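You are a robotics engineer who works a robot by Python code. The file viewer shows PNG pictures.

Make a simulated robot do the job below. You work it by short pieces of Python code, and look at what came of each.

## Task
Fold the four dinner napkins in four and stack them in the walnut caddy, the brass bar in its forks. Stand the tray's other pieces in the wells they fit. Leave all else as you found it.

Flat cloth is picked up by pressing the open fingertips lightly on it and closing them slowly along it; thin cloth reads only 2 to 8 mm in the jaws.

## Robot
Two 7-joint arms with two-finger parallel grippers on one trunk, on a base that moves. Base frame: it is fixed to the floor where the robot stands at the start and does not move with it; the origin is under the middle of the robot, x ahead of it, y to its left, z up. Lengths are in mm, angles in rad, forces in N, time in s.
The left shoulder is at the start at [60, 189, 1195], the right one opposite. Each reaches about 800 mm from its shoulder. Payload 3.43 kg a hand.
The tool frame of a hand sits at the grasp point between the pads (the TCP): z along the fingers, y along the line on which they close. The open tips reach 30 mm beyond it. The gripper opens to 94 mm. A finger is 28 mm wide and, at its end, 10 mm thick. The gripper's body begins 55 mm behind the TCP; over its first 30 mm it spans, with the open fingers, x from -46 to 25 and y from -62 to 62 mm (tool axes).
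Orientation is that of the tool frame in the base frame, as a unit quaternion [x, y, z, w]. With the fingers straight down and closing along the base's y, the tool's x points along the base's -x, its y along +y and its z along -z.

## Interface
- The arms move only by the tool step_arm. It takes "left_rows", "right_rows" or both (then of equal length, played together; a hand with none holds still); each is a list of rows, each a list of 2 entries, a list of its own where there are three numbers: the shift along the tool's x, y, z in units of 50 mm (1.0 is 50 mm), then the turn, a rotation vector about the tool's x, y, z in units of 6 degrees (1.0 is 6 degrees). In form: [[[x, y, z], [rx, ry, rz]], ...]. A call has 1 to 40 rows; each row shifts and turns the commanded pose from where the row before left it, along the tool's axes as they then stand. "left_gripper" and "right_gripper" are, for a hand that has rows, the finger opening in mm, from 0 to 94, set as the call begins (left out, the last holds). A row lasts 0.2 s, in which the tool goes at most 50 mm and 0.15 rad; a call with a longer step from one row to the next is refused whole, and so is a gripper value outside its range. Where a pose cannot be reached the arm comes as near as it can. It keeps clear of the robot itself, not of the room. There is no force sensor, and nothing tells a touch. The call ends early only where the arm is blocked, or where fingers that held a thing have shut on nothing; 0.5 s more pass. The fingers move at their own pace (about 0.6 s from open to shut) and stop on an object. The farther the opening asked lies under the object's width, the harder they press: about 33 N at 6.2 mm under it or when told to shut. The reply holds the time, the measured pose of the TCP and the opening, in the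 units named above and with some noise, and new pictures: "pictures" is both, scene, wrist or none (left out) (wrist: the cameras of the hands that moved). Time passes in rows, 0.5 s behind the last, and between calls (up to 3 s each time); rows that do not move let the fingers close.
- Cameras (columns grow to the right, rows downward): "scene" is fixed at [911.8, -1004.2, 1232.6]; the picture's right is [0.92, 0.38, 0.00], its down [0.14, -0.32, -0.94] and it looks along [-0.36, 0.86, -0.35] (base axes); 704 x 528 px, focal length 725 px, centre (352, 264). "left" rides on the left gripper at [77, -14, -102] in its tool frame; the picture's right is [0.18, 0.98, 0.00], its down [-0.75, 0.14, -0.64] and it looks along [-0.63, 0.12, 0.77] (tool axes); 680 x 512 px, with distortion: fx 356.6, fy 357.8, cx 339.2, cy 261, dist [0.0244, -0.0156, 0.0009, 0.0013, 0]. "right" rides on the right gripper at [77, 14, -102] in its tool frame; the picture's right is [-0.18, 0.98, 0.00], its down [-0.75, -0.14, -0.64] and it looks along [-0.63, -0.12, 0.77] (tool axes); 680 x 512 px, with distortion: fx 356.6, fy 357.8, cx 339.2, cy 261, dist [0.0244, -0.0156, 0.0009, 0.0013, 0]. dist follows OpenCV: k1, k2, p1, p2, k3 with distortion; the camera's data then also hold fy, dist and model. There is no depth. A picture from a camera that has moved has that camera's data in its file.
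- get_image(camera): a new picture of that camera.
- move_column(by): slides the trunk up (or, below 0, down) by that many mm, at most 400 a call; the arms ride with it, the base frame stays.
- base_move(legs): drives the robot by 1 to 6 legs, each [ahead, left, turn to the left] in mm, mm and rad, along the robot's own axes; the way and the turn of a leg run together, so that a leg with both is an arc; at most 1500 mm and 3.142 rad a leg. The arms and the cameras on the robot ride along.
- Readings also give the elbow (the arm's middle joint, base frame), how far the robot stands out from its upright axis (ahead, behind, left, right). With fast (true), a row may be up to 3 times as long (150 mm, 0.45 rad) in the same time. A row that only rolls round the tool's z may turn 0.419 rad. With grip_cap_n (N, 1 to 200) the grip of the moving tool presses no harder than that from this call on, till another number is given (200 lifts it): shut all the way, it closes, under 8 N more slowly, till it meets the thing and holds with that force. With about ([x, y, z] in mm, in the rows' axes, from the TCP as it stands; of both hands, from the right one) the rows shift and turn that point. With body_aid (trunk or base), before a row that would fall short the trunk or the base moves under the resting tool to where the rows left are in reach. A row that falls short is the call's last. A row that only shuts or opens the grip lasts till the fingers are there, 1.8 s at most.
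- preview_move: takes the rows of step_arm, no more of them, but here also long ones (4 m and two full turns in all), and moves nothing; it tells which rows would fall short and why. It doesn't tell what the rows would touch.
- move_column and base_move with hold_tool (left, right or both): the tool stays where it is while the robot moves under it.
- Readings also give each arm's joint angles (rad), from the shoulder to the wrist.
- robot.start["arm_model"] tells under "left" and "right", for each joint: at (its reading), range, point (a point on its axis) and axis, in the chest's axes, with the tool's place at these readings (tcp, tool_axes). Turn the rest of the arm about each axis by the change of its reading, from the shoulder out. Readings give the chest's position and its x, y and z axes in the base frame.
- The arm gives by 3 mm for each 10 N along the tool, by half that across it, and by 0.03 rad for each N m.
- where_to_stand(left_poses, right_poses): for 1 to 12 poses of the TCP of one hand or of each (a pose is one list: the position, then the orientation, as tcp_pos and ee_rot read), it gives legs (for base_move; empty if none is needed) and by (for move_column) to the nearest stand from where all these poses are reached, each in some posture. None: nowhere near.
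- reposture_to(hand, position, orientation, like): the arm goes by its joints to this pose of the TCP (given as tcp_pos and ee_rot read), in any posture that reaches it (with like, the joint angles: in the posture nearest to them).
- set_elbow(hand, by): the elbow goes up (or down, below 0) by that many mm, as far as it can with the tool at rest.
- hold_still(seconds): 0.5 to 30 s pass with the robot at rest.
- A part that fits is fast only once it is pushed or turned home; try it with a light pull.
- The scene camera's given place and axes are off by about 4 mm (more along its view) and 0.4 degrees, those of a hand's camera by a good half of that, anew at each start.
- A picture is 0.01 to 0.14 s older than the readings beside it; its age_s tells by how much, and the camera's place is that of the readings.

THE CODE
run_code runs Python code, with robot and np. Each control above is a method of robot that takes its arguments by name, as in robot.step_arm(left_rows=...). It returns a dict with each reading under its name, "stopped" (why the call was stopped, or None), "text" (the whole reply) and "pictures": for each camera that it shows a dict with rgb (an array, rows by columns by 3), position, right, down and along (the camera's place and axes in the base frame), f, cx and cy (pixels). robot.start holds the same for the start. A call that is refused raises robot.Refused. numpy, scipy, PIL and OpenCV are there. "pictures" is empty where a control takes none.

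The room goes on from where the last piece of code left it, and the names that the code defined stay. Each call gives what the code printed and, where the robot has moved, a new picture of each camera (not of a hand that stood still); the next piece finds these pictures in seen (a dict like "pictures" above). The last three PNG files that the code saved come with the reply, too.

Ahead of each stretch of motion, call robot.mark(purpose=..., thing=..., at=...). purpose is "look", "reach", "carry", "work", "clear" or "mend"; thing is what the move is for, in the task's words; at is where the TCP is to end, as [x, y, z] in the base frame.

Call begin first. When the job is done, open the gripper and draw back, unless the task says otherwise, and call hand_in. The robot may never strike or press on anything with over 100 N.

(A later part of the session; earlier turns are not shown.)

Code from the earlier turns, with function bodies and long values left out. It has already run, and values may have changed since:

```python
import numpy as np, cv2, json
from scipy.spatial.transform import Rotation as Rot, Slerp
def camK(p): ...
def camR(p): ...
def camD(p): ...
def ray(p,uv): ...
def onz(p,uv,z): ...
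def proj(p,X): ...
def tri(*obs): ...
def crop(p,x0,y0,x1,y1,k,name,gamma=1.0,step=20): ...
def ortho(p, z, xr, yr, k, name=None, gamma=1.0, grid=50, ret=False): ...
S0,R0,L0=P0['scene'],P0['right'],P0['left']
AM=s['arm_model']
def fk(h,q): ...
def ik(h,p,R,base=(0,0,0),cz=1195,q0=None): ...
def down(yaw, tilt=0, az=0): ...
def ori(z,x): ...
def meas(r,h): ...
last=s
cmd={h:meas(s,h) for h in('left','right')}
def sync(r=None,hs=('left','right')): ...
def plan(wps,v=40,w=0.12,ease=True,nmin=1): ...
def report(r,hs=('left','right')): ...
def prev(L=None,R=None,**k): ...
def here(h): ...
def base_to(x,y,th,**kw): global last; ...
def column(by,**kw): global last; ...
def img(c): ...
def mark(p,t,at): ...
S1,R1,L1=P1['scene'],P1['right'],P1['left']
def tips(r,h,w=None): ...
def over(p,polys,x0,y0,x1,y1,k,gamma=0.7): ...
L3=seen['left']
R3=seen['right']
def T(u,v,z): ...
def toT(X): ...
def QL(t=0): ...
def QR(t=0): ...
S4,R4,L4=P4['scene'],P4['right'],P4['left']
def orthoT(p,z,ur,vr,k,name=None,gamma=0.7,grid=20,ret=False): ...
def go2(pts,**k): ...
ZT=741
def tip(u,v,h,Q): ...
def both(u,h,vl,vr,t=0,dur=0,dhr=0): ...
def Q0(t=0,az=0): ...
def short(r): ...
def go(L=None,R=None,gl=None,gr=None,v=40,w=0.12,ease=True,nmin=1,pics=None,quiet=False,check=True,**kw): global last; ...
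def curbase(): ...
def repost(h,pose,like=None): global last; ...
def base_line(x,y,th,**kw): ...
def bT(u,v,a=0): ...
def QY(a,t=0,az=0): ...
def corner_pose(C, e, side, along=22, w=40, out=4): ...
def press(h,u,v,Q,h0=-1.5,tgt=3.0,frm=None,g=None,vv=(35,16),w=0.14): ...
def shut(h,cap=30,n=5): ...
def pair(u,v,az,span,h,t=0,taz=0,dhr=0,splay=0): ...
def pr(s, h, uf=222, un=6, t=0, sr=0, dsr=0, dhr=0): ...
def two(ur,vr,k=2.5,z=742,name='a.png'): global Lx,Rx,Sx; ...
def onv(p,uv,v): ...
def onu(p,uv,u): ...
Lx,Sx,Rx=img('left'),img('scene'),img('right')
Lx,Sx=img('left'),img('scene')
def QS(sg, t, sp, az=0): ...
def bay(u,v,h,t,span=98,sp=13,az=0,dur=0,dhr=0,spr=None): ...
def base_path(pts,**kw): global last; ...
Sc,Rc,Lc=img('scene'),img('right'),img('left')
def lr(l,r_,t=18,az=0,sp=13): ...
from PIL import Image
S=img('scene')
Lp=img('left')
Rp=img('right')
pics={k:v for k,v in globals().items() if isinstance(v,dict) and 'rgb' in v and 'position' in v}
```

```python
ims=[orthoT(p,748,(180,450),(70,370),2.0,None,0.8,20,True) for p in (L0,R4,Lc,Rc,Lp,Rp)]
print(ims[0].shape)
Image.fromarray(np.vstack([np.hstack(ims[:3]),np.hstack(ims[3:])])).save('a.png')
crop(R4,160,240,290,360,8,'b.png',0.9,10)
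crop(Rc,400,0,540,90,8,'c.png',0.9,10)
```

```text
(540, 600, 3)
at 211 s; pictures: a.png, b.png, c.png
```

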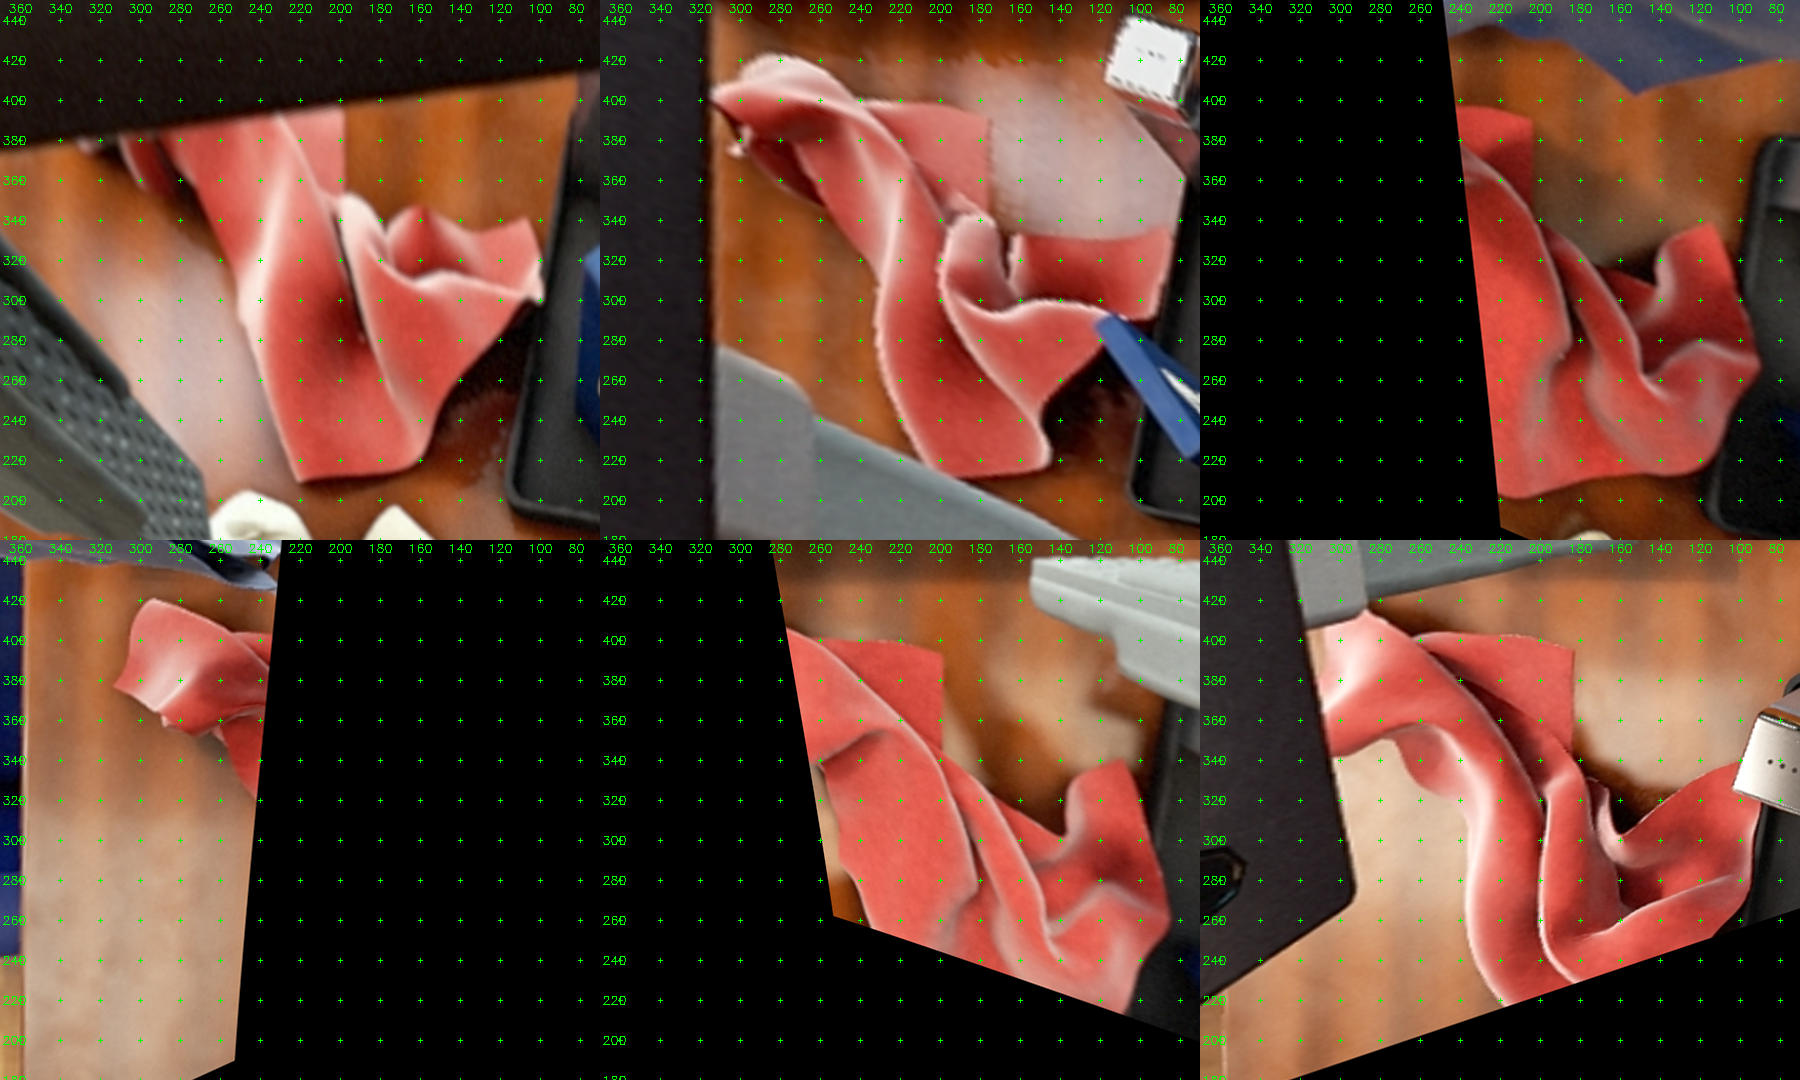

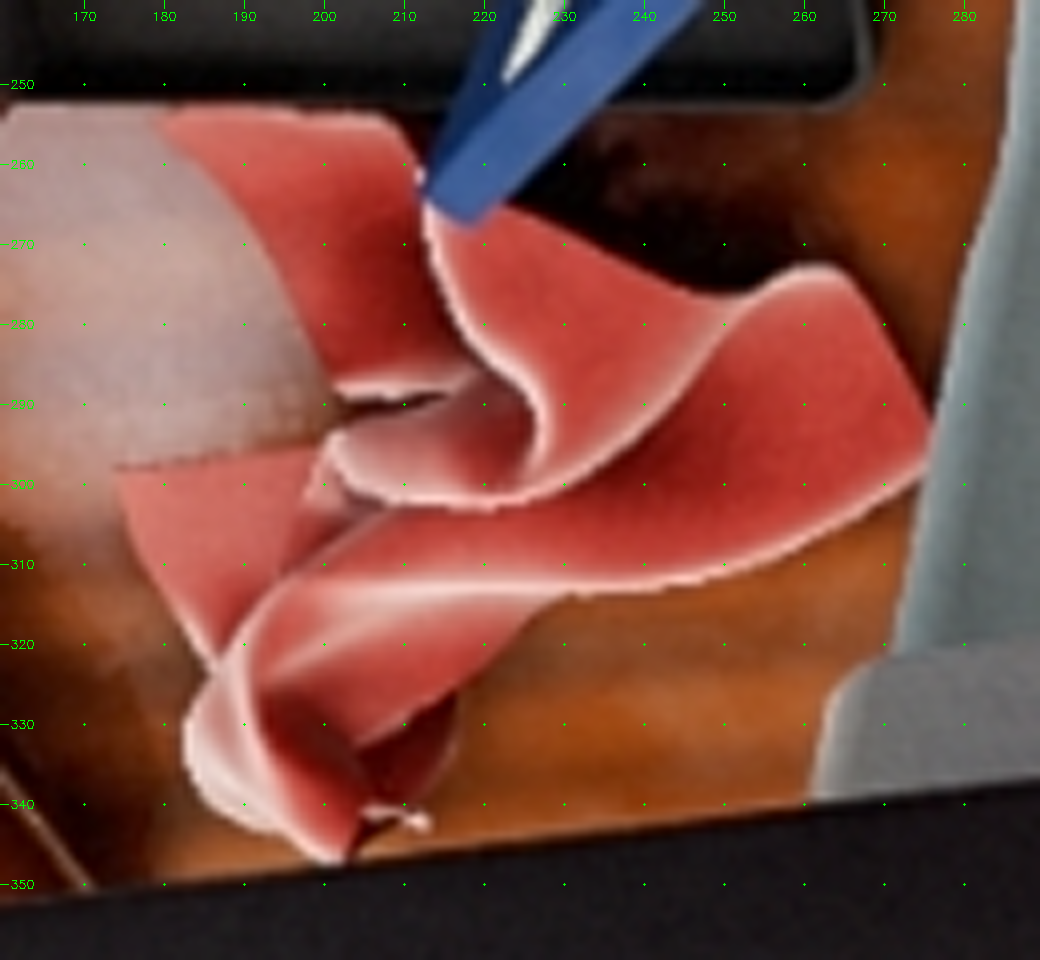

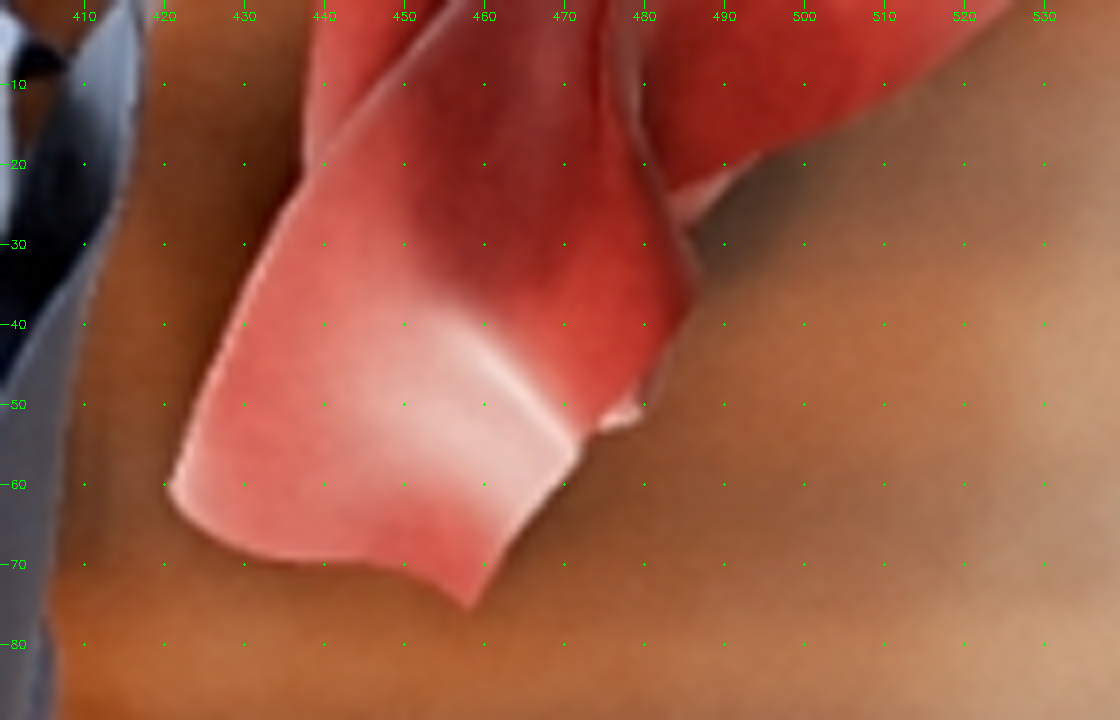

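```python
crop(S,330,350,510,455,7,'a.png',1.0,10)
ims=[orthoT(p,745,(240,500),(-370,-140),2.4,None,0.9,20,True) for p in (R3,R1,L3,L4,Lc,S)]
Image.fromarray(np.vstack([np.hstack(ims[:3]),np.hstack(ims[3:])])).save('b.png')
Image.fromarray(np.hstack([R3['rgb'],R1['rgb']])).save('c.png')
print({k:v for k,v in robot.start.items() if k not in('pictures','arm_model','text')})
print(robot.start['text'][:3000])
```

```text
{'stopped': None, 'clock': 0.0, 'left_tcp_pos': [463.3, 166.4, 936.3], 'left_ee_rot': [-0.002, 1.0, 0.003, 0.003], 'left_grip_width': 94.0, 'left_joint angles': [-0.058, 0.637, 0.424, 1.621, -0.01, 0.452, 0.072], 'left_elbow': [309.9, 174.0, 1370.0], 'right_tcp_pos': [347.3, -222.4, 998.5], 'right_ee_rot': [0.004, 1.0, -0.002, -0.002], 'right_grip_width': 94.0, 'right_joint angles': [0.113, 0.309, 0.344, 2.178, -0.01, 0.312, -0.096], 'right_elbow': [231.1, -208.0, 1450.9], 'trunk travel left (down, up)': [-767.0, 223.0], 'robot x, y, heading': [3.5, -0.9, 0.004], 'stands out': [510.0, 230.0, 260.0, 280.0], 'chest position': [2.0, -0.4, 1194.5], 'chest axes': [[1.0, 0.0, -0.0017], [0.0, 1.0, 0.0002], [0.0017, -0.0002, 1.0]]}
clock: 0.0
left_tcp_pos: [463.3, 166.4, 936.3]
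left_ee_rot: [-0.002, 1.0, 0.003, 0.003]
left_grip_width: 94.0
left_joint angles: [-0.058, 0.637, 0.424, 1.621, -0.01, 0.452, 0.072]
left_elbow: [309.9, 174.0, 1370.0]
right_tcp_pos: [347.3, -222.4, 998.5]
right_ee_rot: [0.004, 1.0, -0.002, -0.002]
right_grip_width: 94.0
right_joint angles: [0.113, 0.309, 0.344, 2.178, -0.01, 0.312, -0.096]
right_elbow: [231.1, -208.0, 1450.9]
trunk travel left (down, up): [-767.0, 223.0]
robot x, y, heading: [3.5, -0.9, 0.004]
stands out: [510.0, 230.0, 260.0, 280.0]
chest position: [2.0, -0.4, 1194.5]
chest axes: [[1.0, 0.0, -0.0017], [0.0, 1.0, 0.0002], [0.0017, -0.0002, 1.0]]
at 211 s; pictures: a.png, b.png, c.png
```

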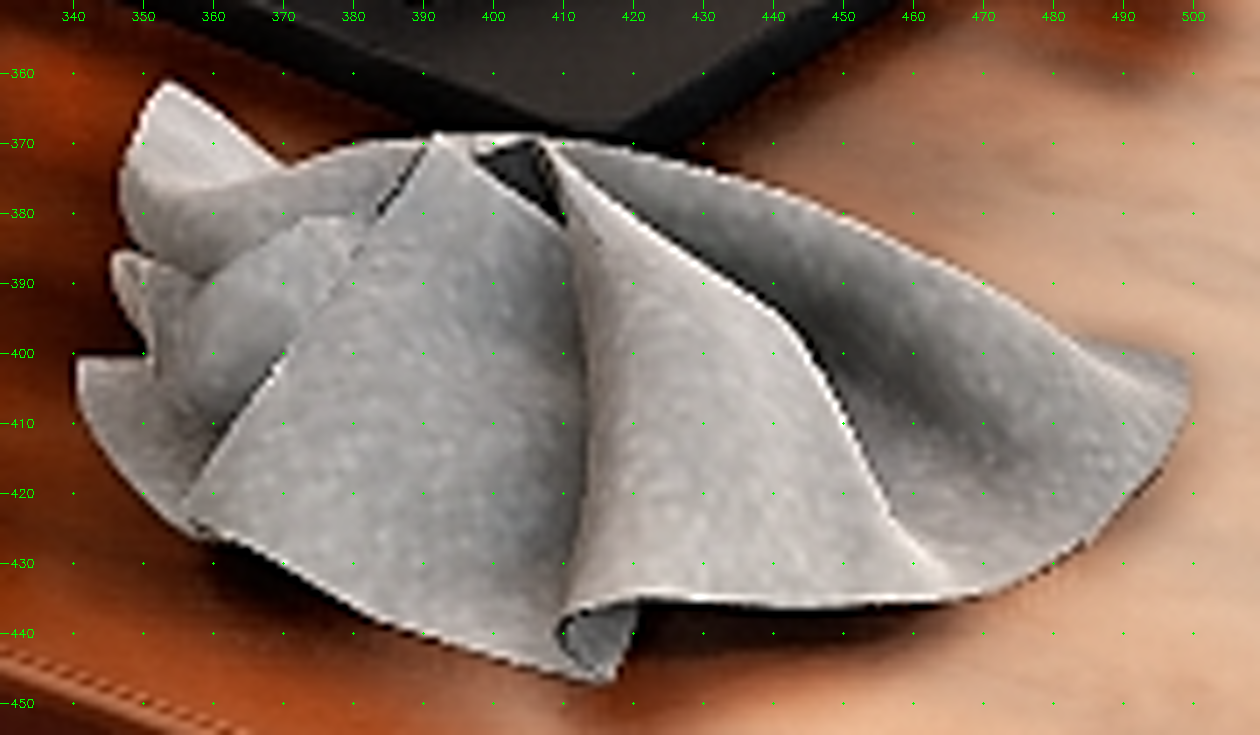

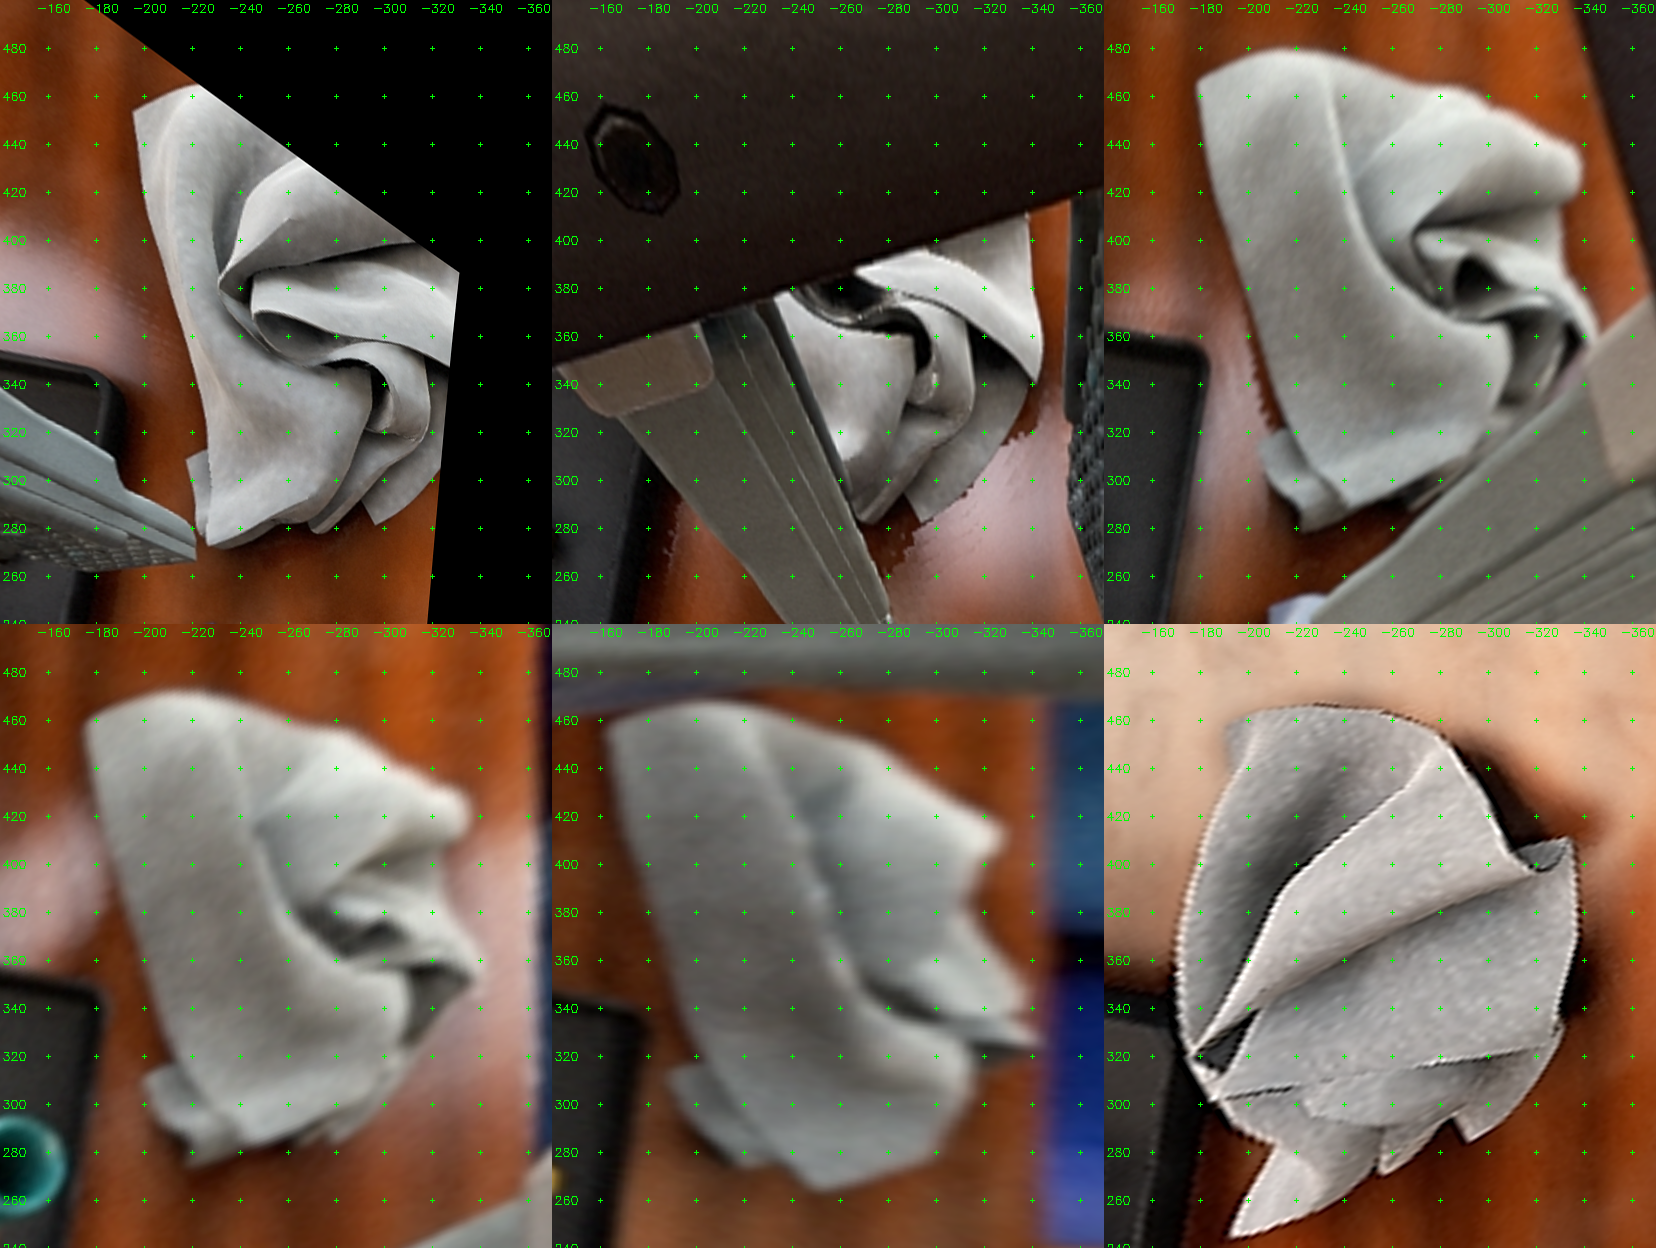

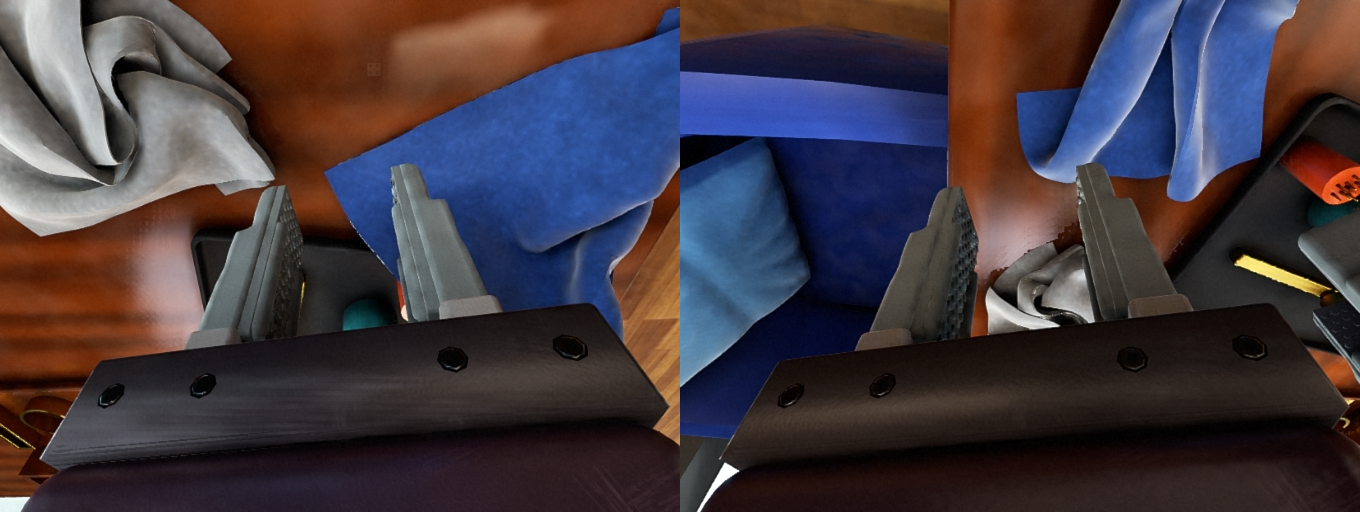

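```python
crop(R3,0,0,300,250,4,'a.png',1.0,20)
a=orthoT(R3,742,(255,365),(-345,-205),6,None,1.0,10,True); b=orthoT(R1,742,(255,365),(-345,-205),6,None,1.0,10,True)
Image.fromarray(np.hstack([a,b])).save('b.png')
for h in('left','right'): print(h,np.round(AM[h]['range'],2).tolist()); print(np.round(AM[h]['point'],0).tolist(), AM[h]['tcp'])
print(last['text'])
```

```text
left [[-2.25, 2.25], [-0.31, 2.71], [-0.45, 1.66], [0.03, 2.57], [-2.86, 2.86], [-2.01, 0.96], [-3.0, 3.0]]
[[58.0, 189.0, -100.0], [58.0, 189.0, 0.0], [152.0, 184.0, 128.0], [307.0, 175.0, 176.0], [377.0, 170.0, 113.0], [458.0, 166.0, -51.0], [459.0, 166.0, -121.0]] [460.1, 166.6, -256.4]
right [[-2.25, 2.25], [-0.31, 2.71], [-0.45, 1.66], [0.03, 2.57], [-2.86, 2.86], [-2.01, 0.96], [-3.0, 3.0]]
[[58.0, -189.0, -100.0], [58.0, -189.0, 0.0], [106.0, -194.0, 152.0], [229.0, -208.0, 257.0], [288.0, -215.0, 186.0], [344.0, -221.0, 10.0], [344.0, -222.0, -60.0]] [343.9, -222.0, -194.6]
clock: 211.5
left_tcp_pos: [844.3, 228.9, 969.3]
left_ee_rot: [0.753, 0.655, 0.045, 0.052]
left_grip_width: 59.9
left_joint angles: [-0.15, 0.356, 0.538, 1.602, 0.003, 0.506, -1.58]
left_elbow: [626.0, 258.1, 1368.8]
right_tcp_pos: [817.3, 35.3, 954.5]
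right_ee_rot: [-0.653, 0.753, -0.064, 0.055]
right_grip_width: 22.2
right_joint angles: [-0.347, 0.443, 0.372, 1.805, -0.225, 0.384, -0.86]
right_elbow: [627.1, -18.8, 1375.1]
left joints allow a turn about the tool's z of: [1.396, -4.538]
trunk travel left (down, up): [-720.0, 270.0]
robot x, y, heading: [371.2, 97.1, 0.022]
stands out: [520.0, 260.0, 260.0, 270.0]
chest position: [372.1, 95.0, 1146.9]
chest axes: [[0.9998, 0.0178, -0.0017], [-0.0178, 0.9998, -0.0002], [0.0017, 0.0002, 1.0]]
at 211 s; pictures: a.png, b.png
```

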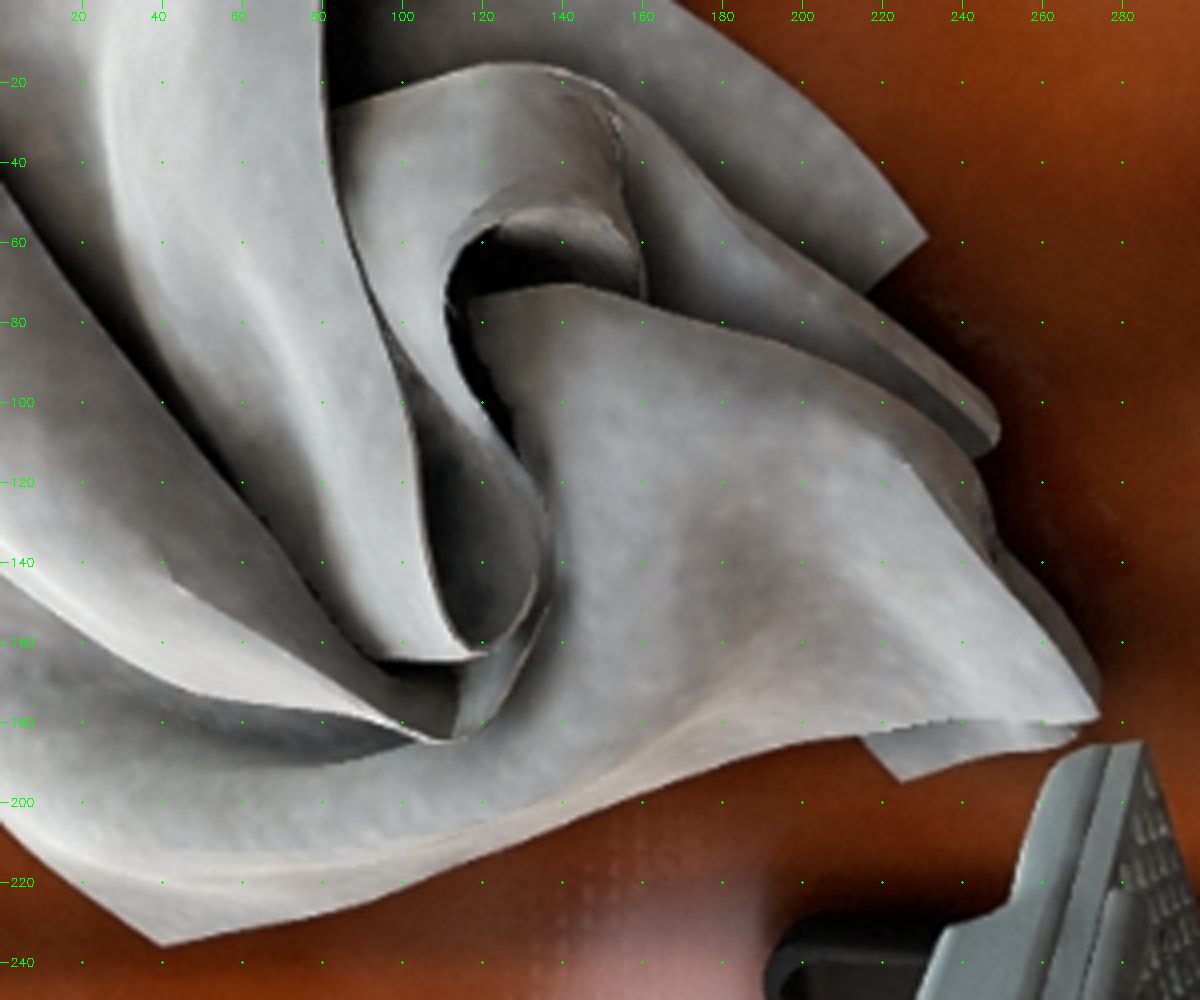

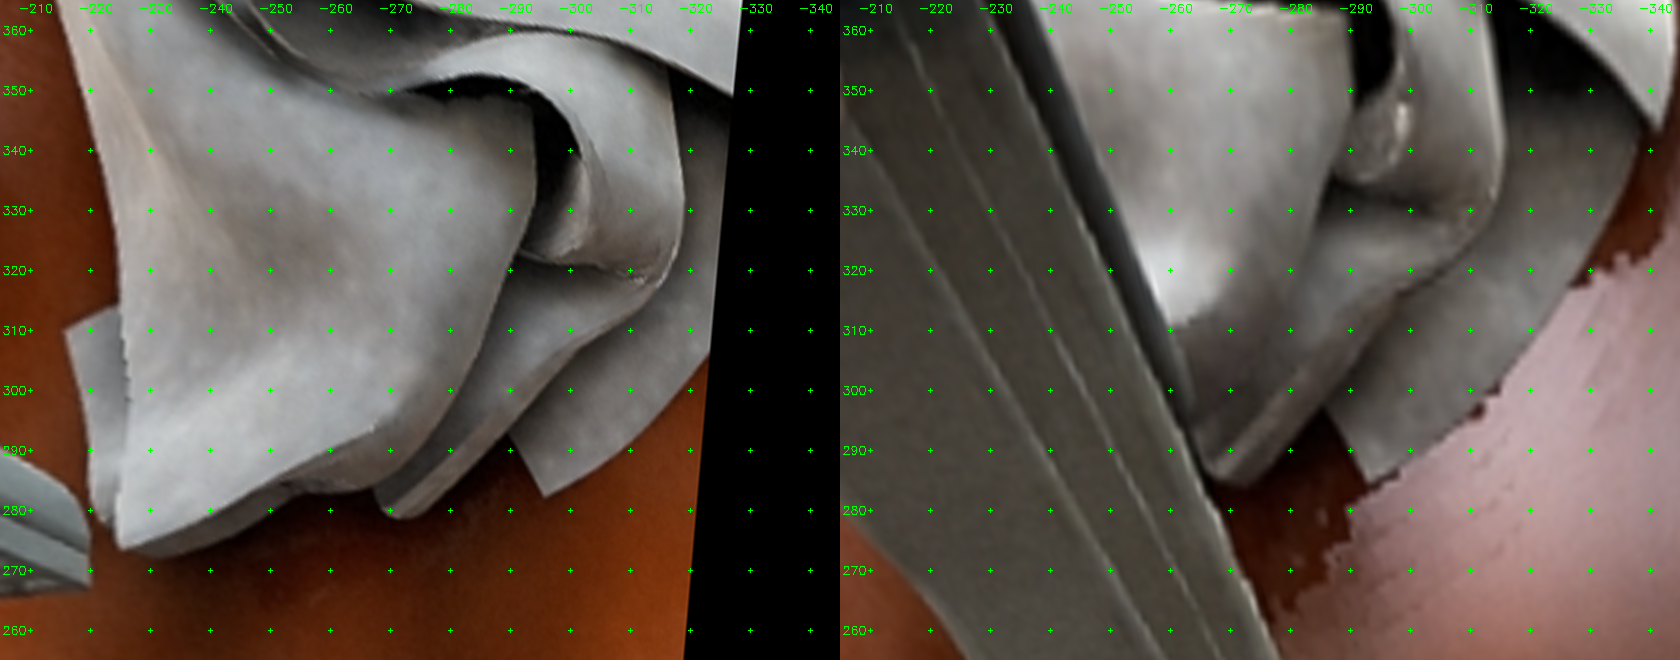

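```python
mark('reach','grey napkin',T(435,-210,ZT+30))
base_path([bT(0,20,-15)])
two((250,500),(-370,-130),3.0)
Image.fromarray(np.hstack([Lx['rgb'],Rx['rgb']])).save('b.png')
```

```text
base [-2.  11.6] -15.0 None L [491.5  12.1 969.1] R [ 410.8 -165.7  954.4]
at 213 s; pictures: scene, right, left, a.png, b.png
```

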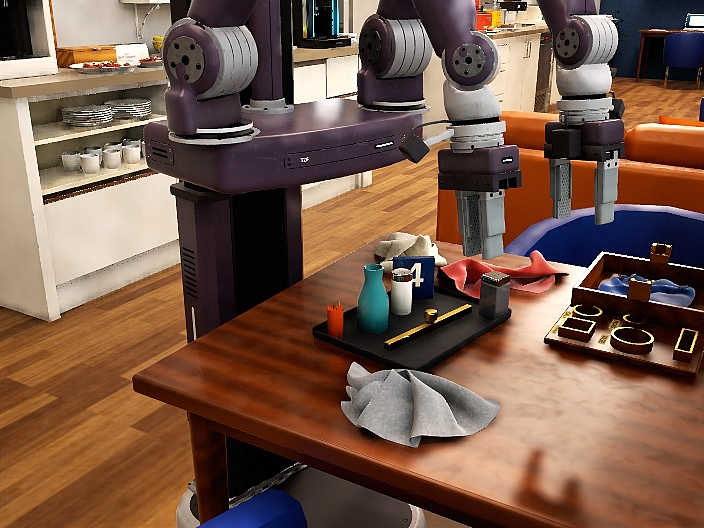

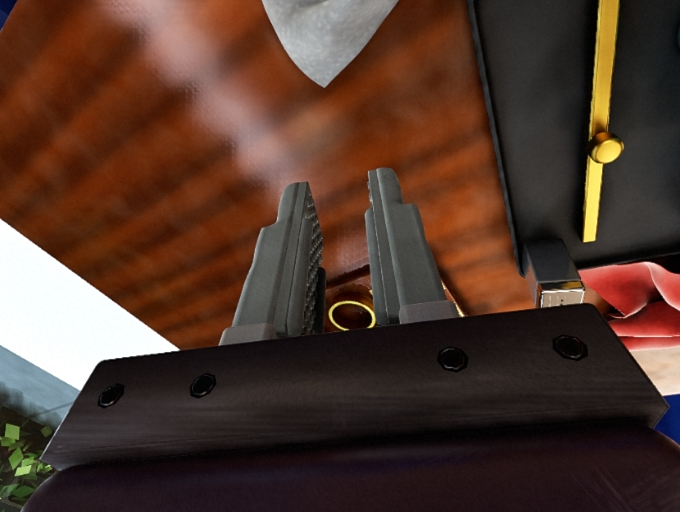

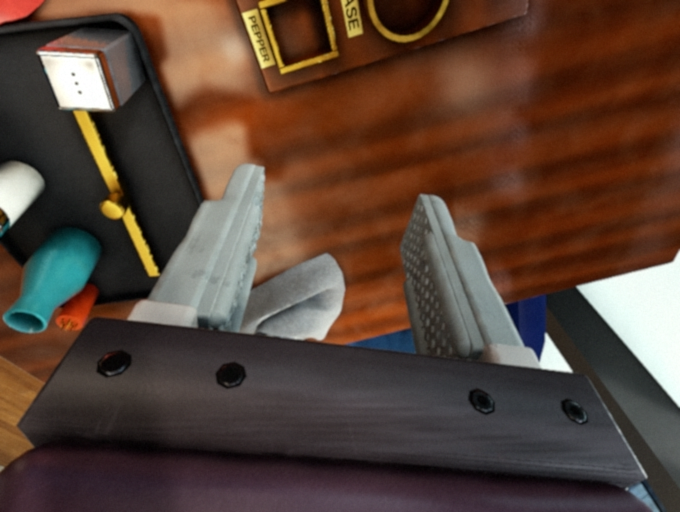

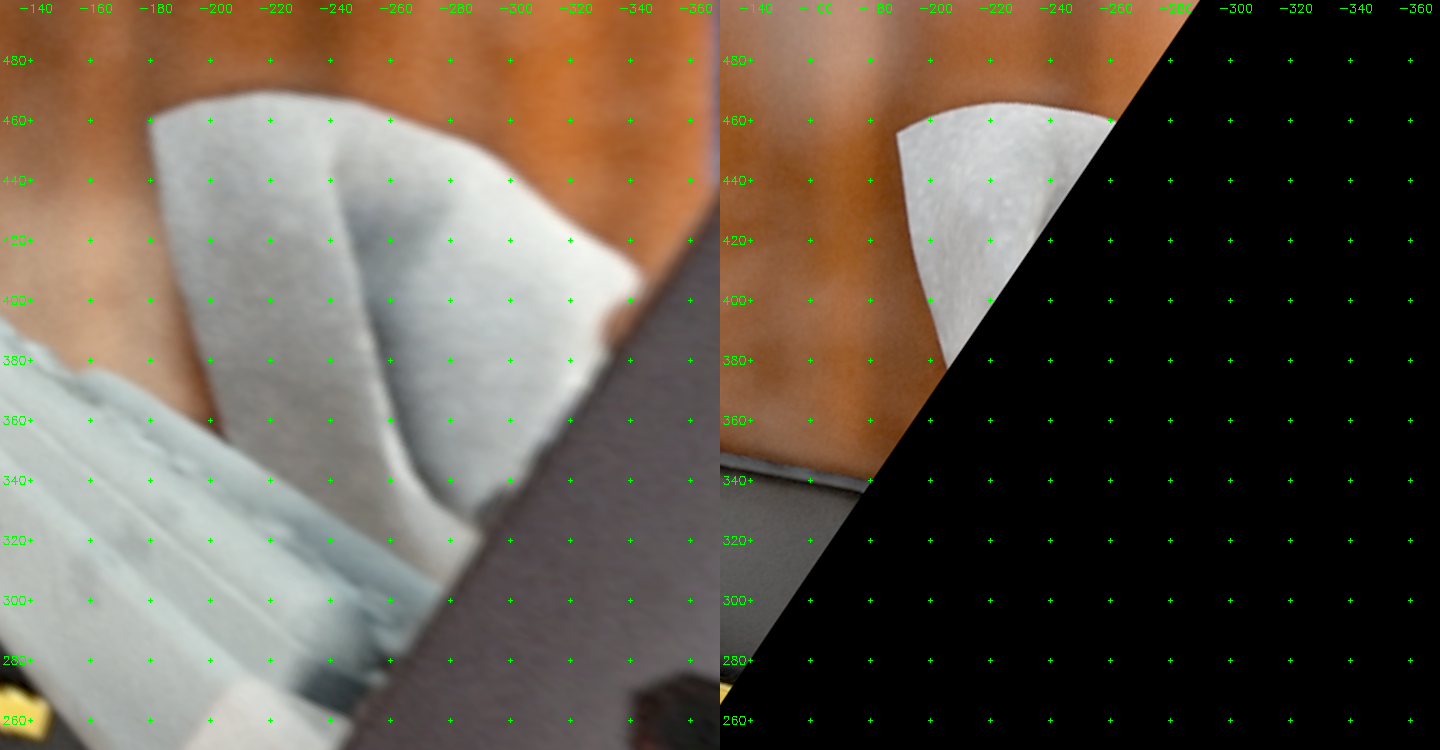

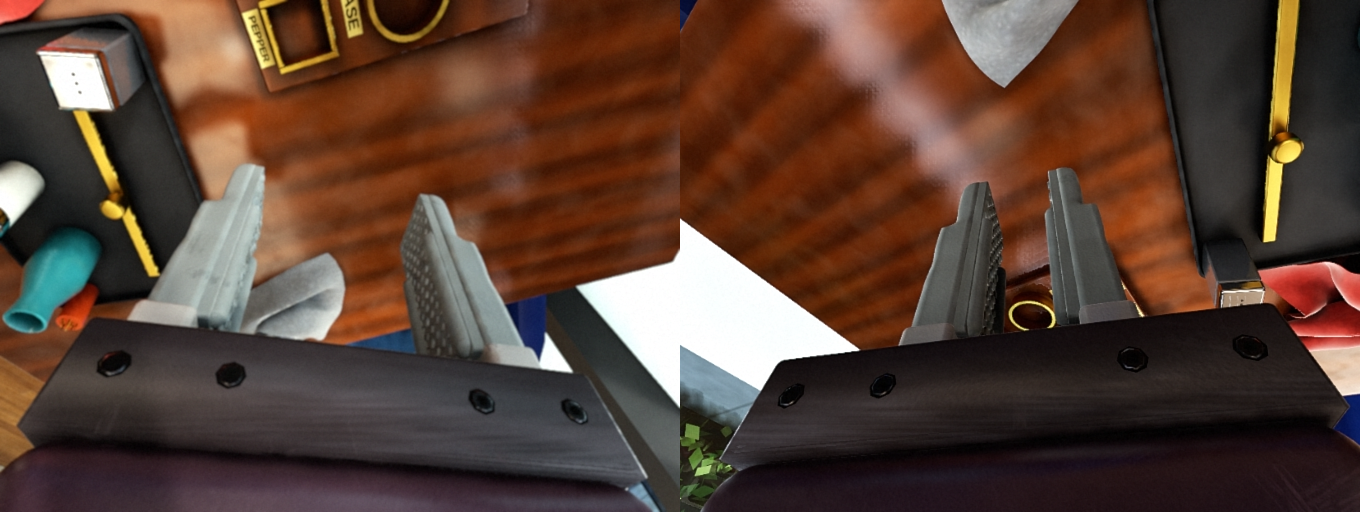

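```python
c,yaw=corner_pose((459,-181),(-0.983,-0.183),1,along=20,w=30); print(c,yaw)
Qg=QY(yaw)
print(ik('left',*tip(*c,0,Qg),base=last['robot x, y, heading'],cz=last['chest position'][2],q0=last['left_joint angles']))
mark('reach','grey napkin',tip(*c,0,Qg)[0])
r=go(L=[tip(475,-80,170,QY(-135)),tip(*c,70,Qg)],R=[tip(330,-240,190,QY(50)),tip(225,-305,200,QY(15))],gl=30,gr=50,v=45,w=0.14)
two((380,500),(-270,-140),5.0)
```

```text
[ 441.6 -196.9] -169.4542656369237
(0.0, [-0.58, 1.26, 0.29, 0.92, 0.0, 0.67, -2.12])
left pos [ 758.3 -197.4  842.2] err [-0.3 -1.   1.2] aerr 0.003 grip 30.7 q [-0.583, 1.021, 0.367, 1.016, -0.005, 0.737, -2.1]
right pos [ 528.8 -275.3  970.4] err [-0.4 -1.4 -0.6] aerr 0.007 grip 50.3 q [0.255, 0.103, 0.459, 2.25, 0.017, 0.33, -0.805]
at 216 s; pictures: scene, right, left, a.png
```

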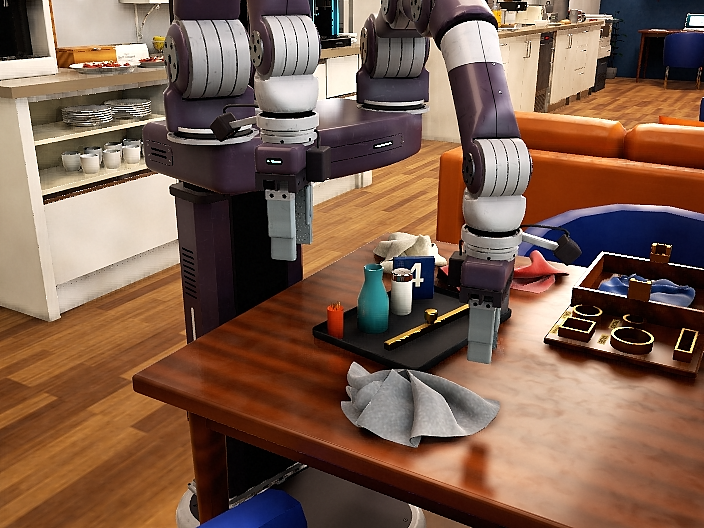

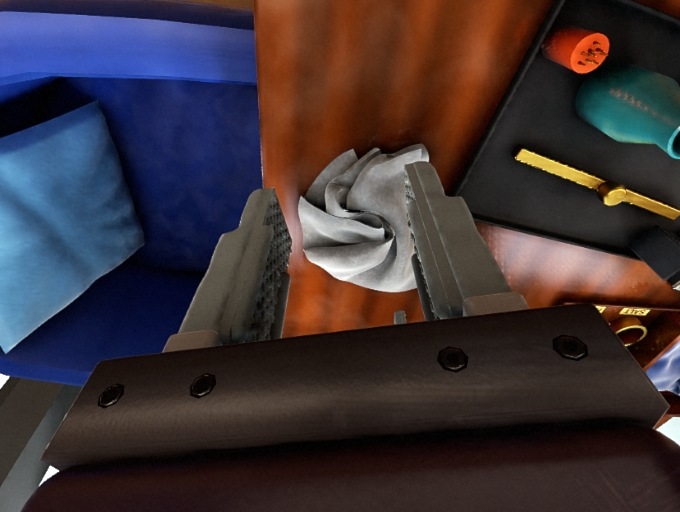

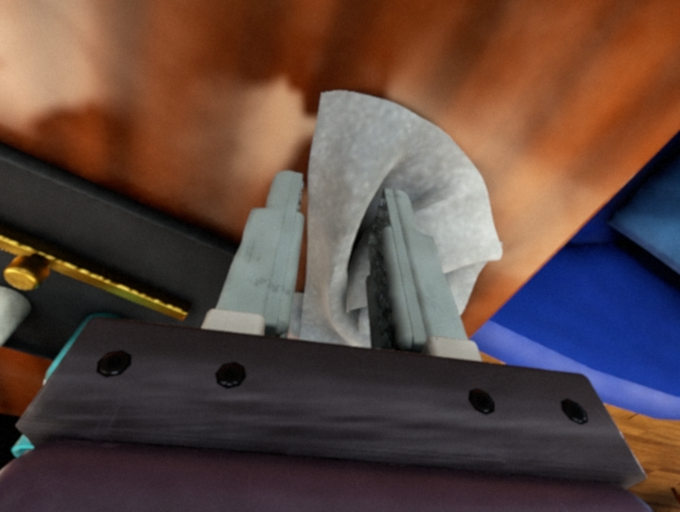

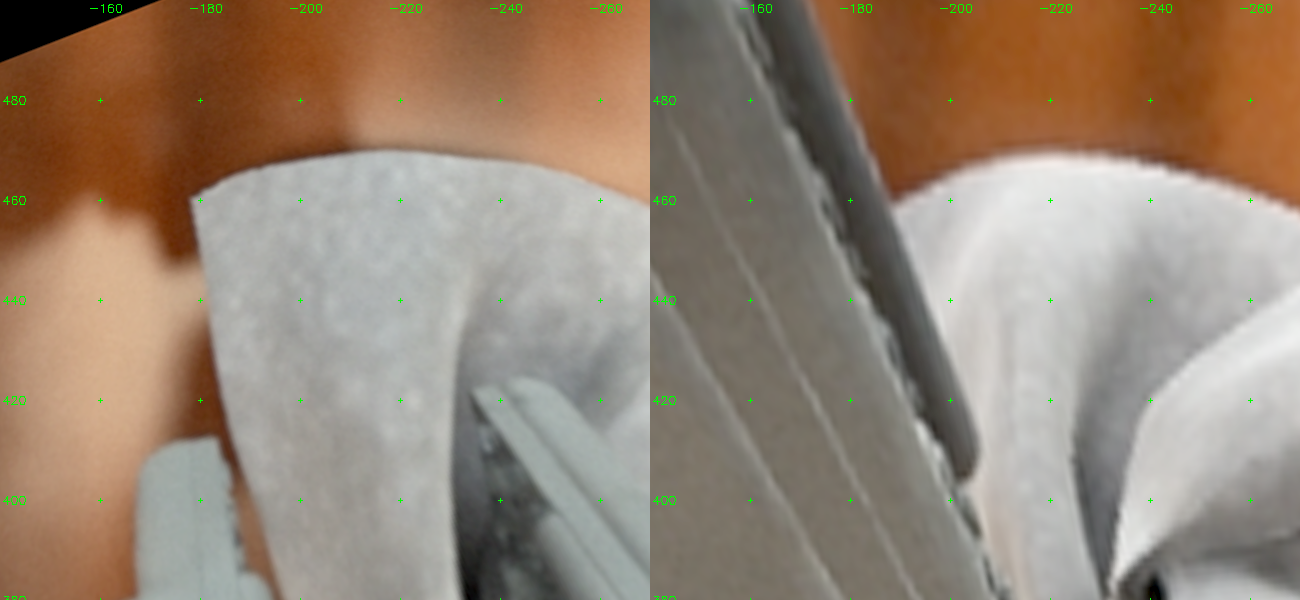

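```python
c,yaw=corner_pose((460.5,-178.5),(-0.986,-0.166),1,along=20,w=30,out=5); print(c,yaw)
Qg=QY(yaw)
mark('reach','grey napkin',tip(*c,0,Qg)[0])
r=press('left',*c,Qg,h0=-1.3)
r=shut('left',20,5)
Lx=img('left'); crop(Lx,200,60,500,300,3,'a.png')
```

```text
[ 442.7 -193.2] -170.44347238605133
left pos [ 760.6 -193.6  772.6] err [ 0.4 -0.8  2.9] aerr 0.007 grip 27.8 q [-0.574, 1.211, 0.36, 0.899, -0.002, 0.667, -2.126]
left pos [ 760.6 -194.3  772.6] err [ 0.4 -1.5  2.9] aerr 0.008 grip 2.2 q [-0.576, 1.218, 0.354, 0.89, -0.007, 0.675, -2.122]
at 220 s; pictures: scene, left, a.png
```

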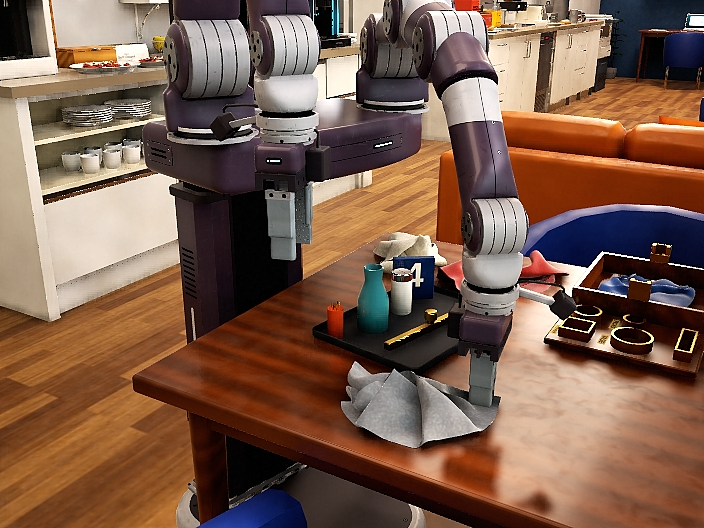

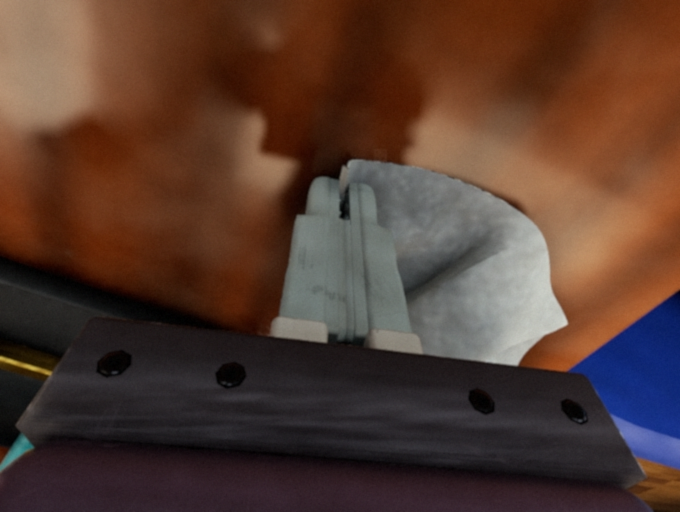

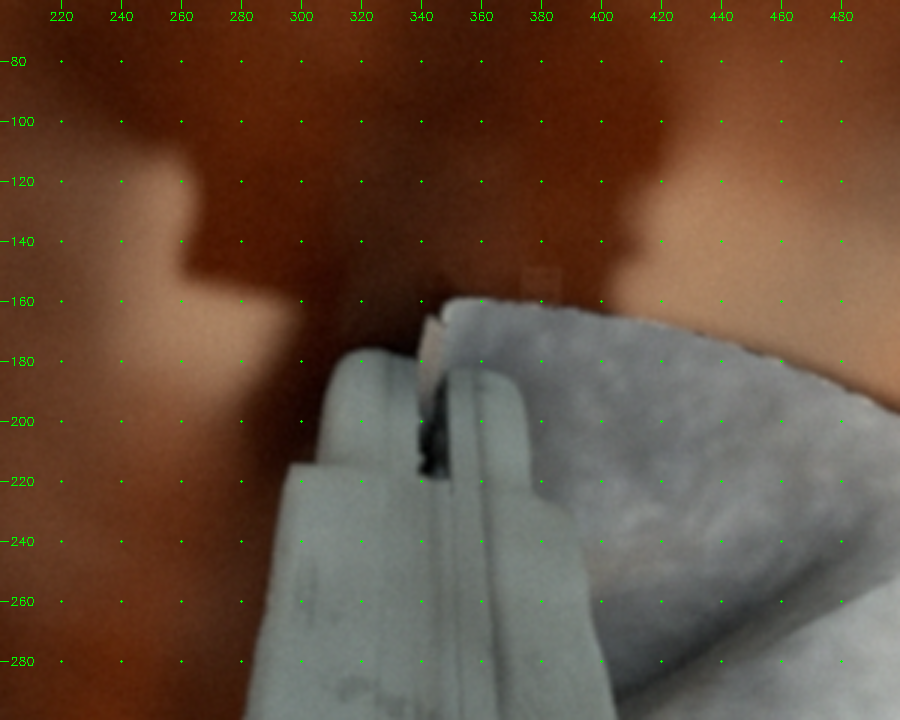

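```python
def chain(h,poses,base=None,cz=None,n=6):
    base=base or last['robot x, y, heading']; cz=cz or last['chest position'][2]
    q=last[h+'_joint angles']; p0,Q0_=cmd[h]
    for p,Q in poses:
        sl=Slerp([0,1],Rot.concatenate([Q0_,Q]))
        for s in np.linspace(0,1,n+1)[1:]:
            e,q=ik(h,p0+(p-p0)*s,sl(s),base=base,cz=cz,q0=q)
        print(h,e,q); p0,Q0_=p,Q
Lw=[tip(445,-215,150,QY(-165,12,-45)),tip(515,-135,345,QY(-155,42,-35))]
Rw=[tip(345,-372,215,QY(20,38,-29)),tip(392,-205,150,QY(30,60,30))]
chain('left',Lw); chain('right',Rw)
rows,traj=plan({'left':Lw,'right':Rw},35,0.12)
print(len(rows['left'])); print(robot.preview_move(left_rows=rows['left'],right_rows=rows['right'])['text'])
```

```text
left 0.0 [-0.6, 0.72, 0.45, 1.23, -0.03, 0.53, -1.99]
left 0.0 [-0.41, 0.06, 0.6, 1.62, -0.29, 0.13, -1.76]
right 0.0 [0.24, -0.0, 0.8, 2.07, 0.01, -0.39, -0.86]
right 0.0 [0.26, 0.55, 0.83, 1.9, -0.99, -1.12, -0.13]
14
every row is in reach
at 220 s; pictures: scene
```

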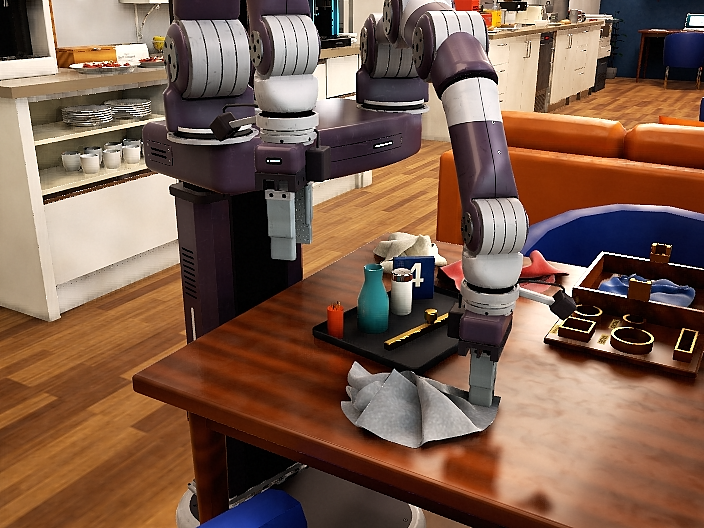

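```python
Lw=[tip(445,-215,150,QY(-165,8,-45)),tip(515,-135,345,QY(-155,26,-38))]
Rw=[tip(340,-370,215,QY(20,38,-29)),tip(378,-215,155,QY(30,60,30))]
mark('carry','grey napkin',Lw[-1][0])
r=go(L=Lw,R=Rw,v=35,w=0.12)
```

```text
left pos [ 830.1 -135.8 1114. ] err [-0.5 -0.2  1. ] aerr 0.003 grip 2.2 q [-0.394, 0.248, 0.396, 1.461, -0.005, 0.581, -2.037]
right pos [ 668.6 -216.2  911.3] err [-0.4 -0.8  0.3] aerr 0.002 grip 50.3 q [0.342, 0.443, 0.934, 1.869, -1.084, -1.096, -0.105]
at 224 s; pictures: scene, right, left
```

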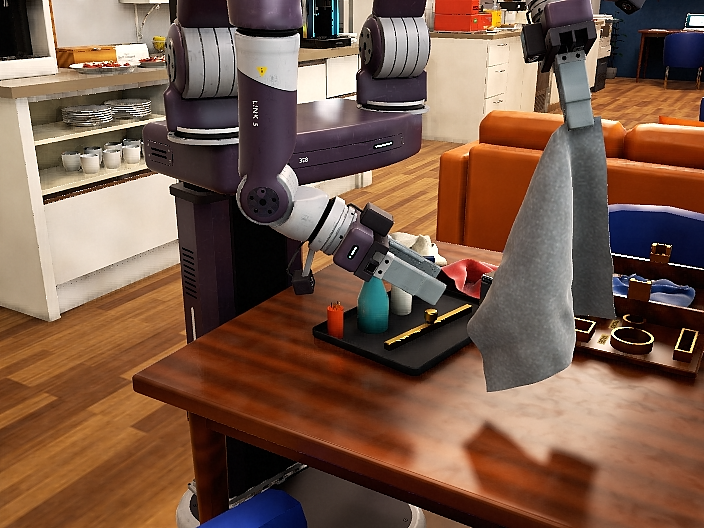

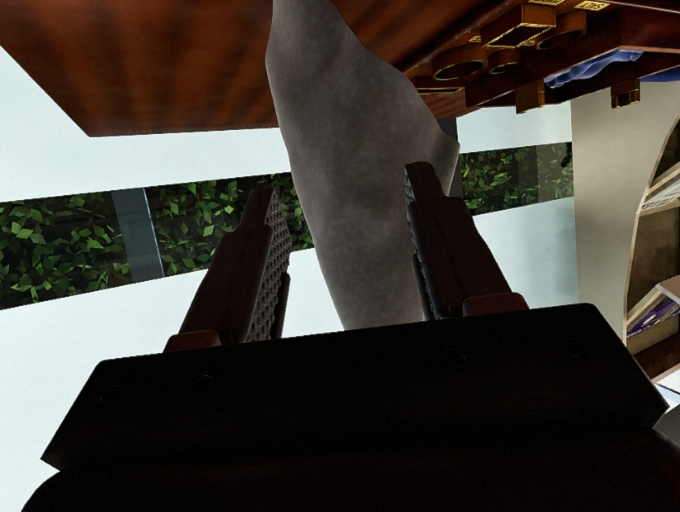

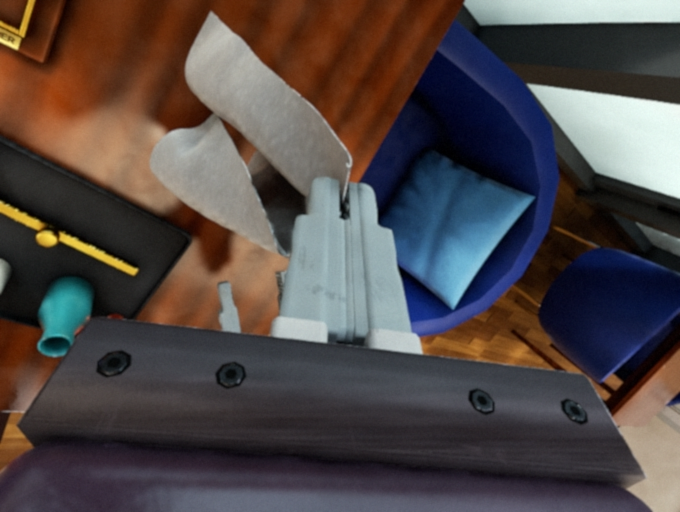

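```python
Sx,Rx,Lx=img('scene'),img('right'),img('left')
crop(Sx,440,100,640,410,4,'a.png',0.8)
crop(Rx,240,0,500,340,3.5,'b.png',0.5)
crop(Lx,130,0,400,300,4,'c.png',0.8)
```

```text
at 227 s; pictures: a.png, b.png, c.png
```

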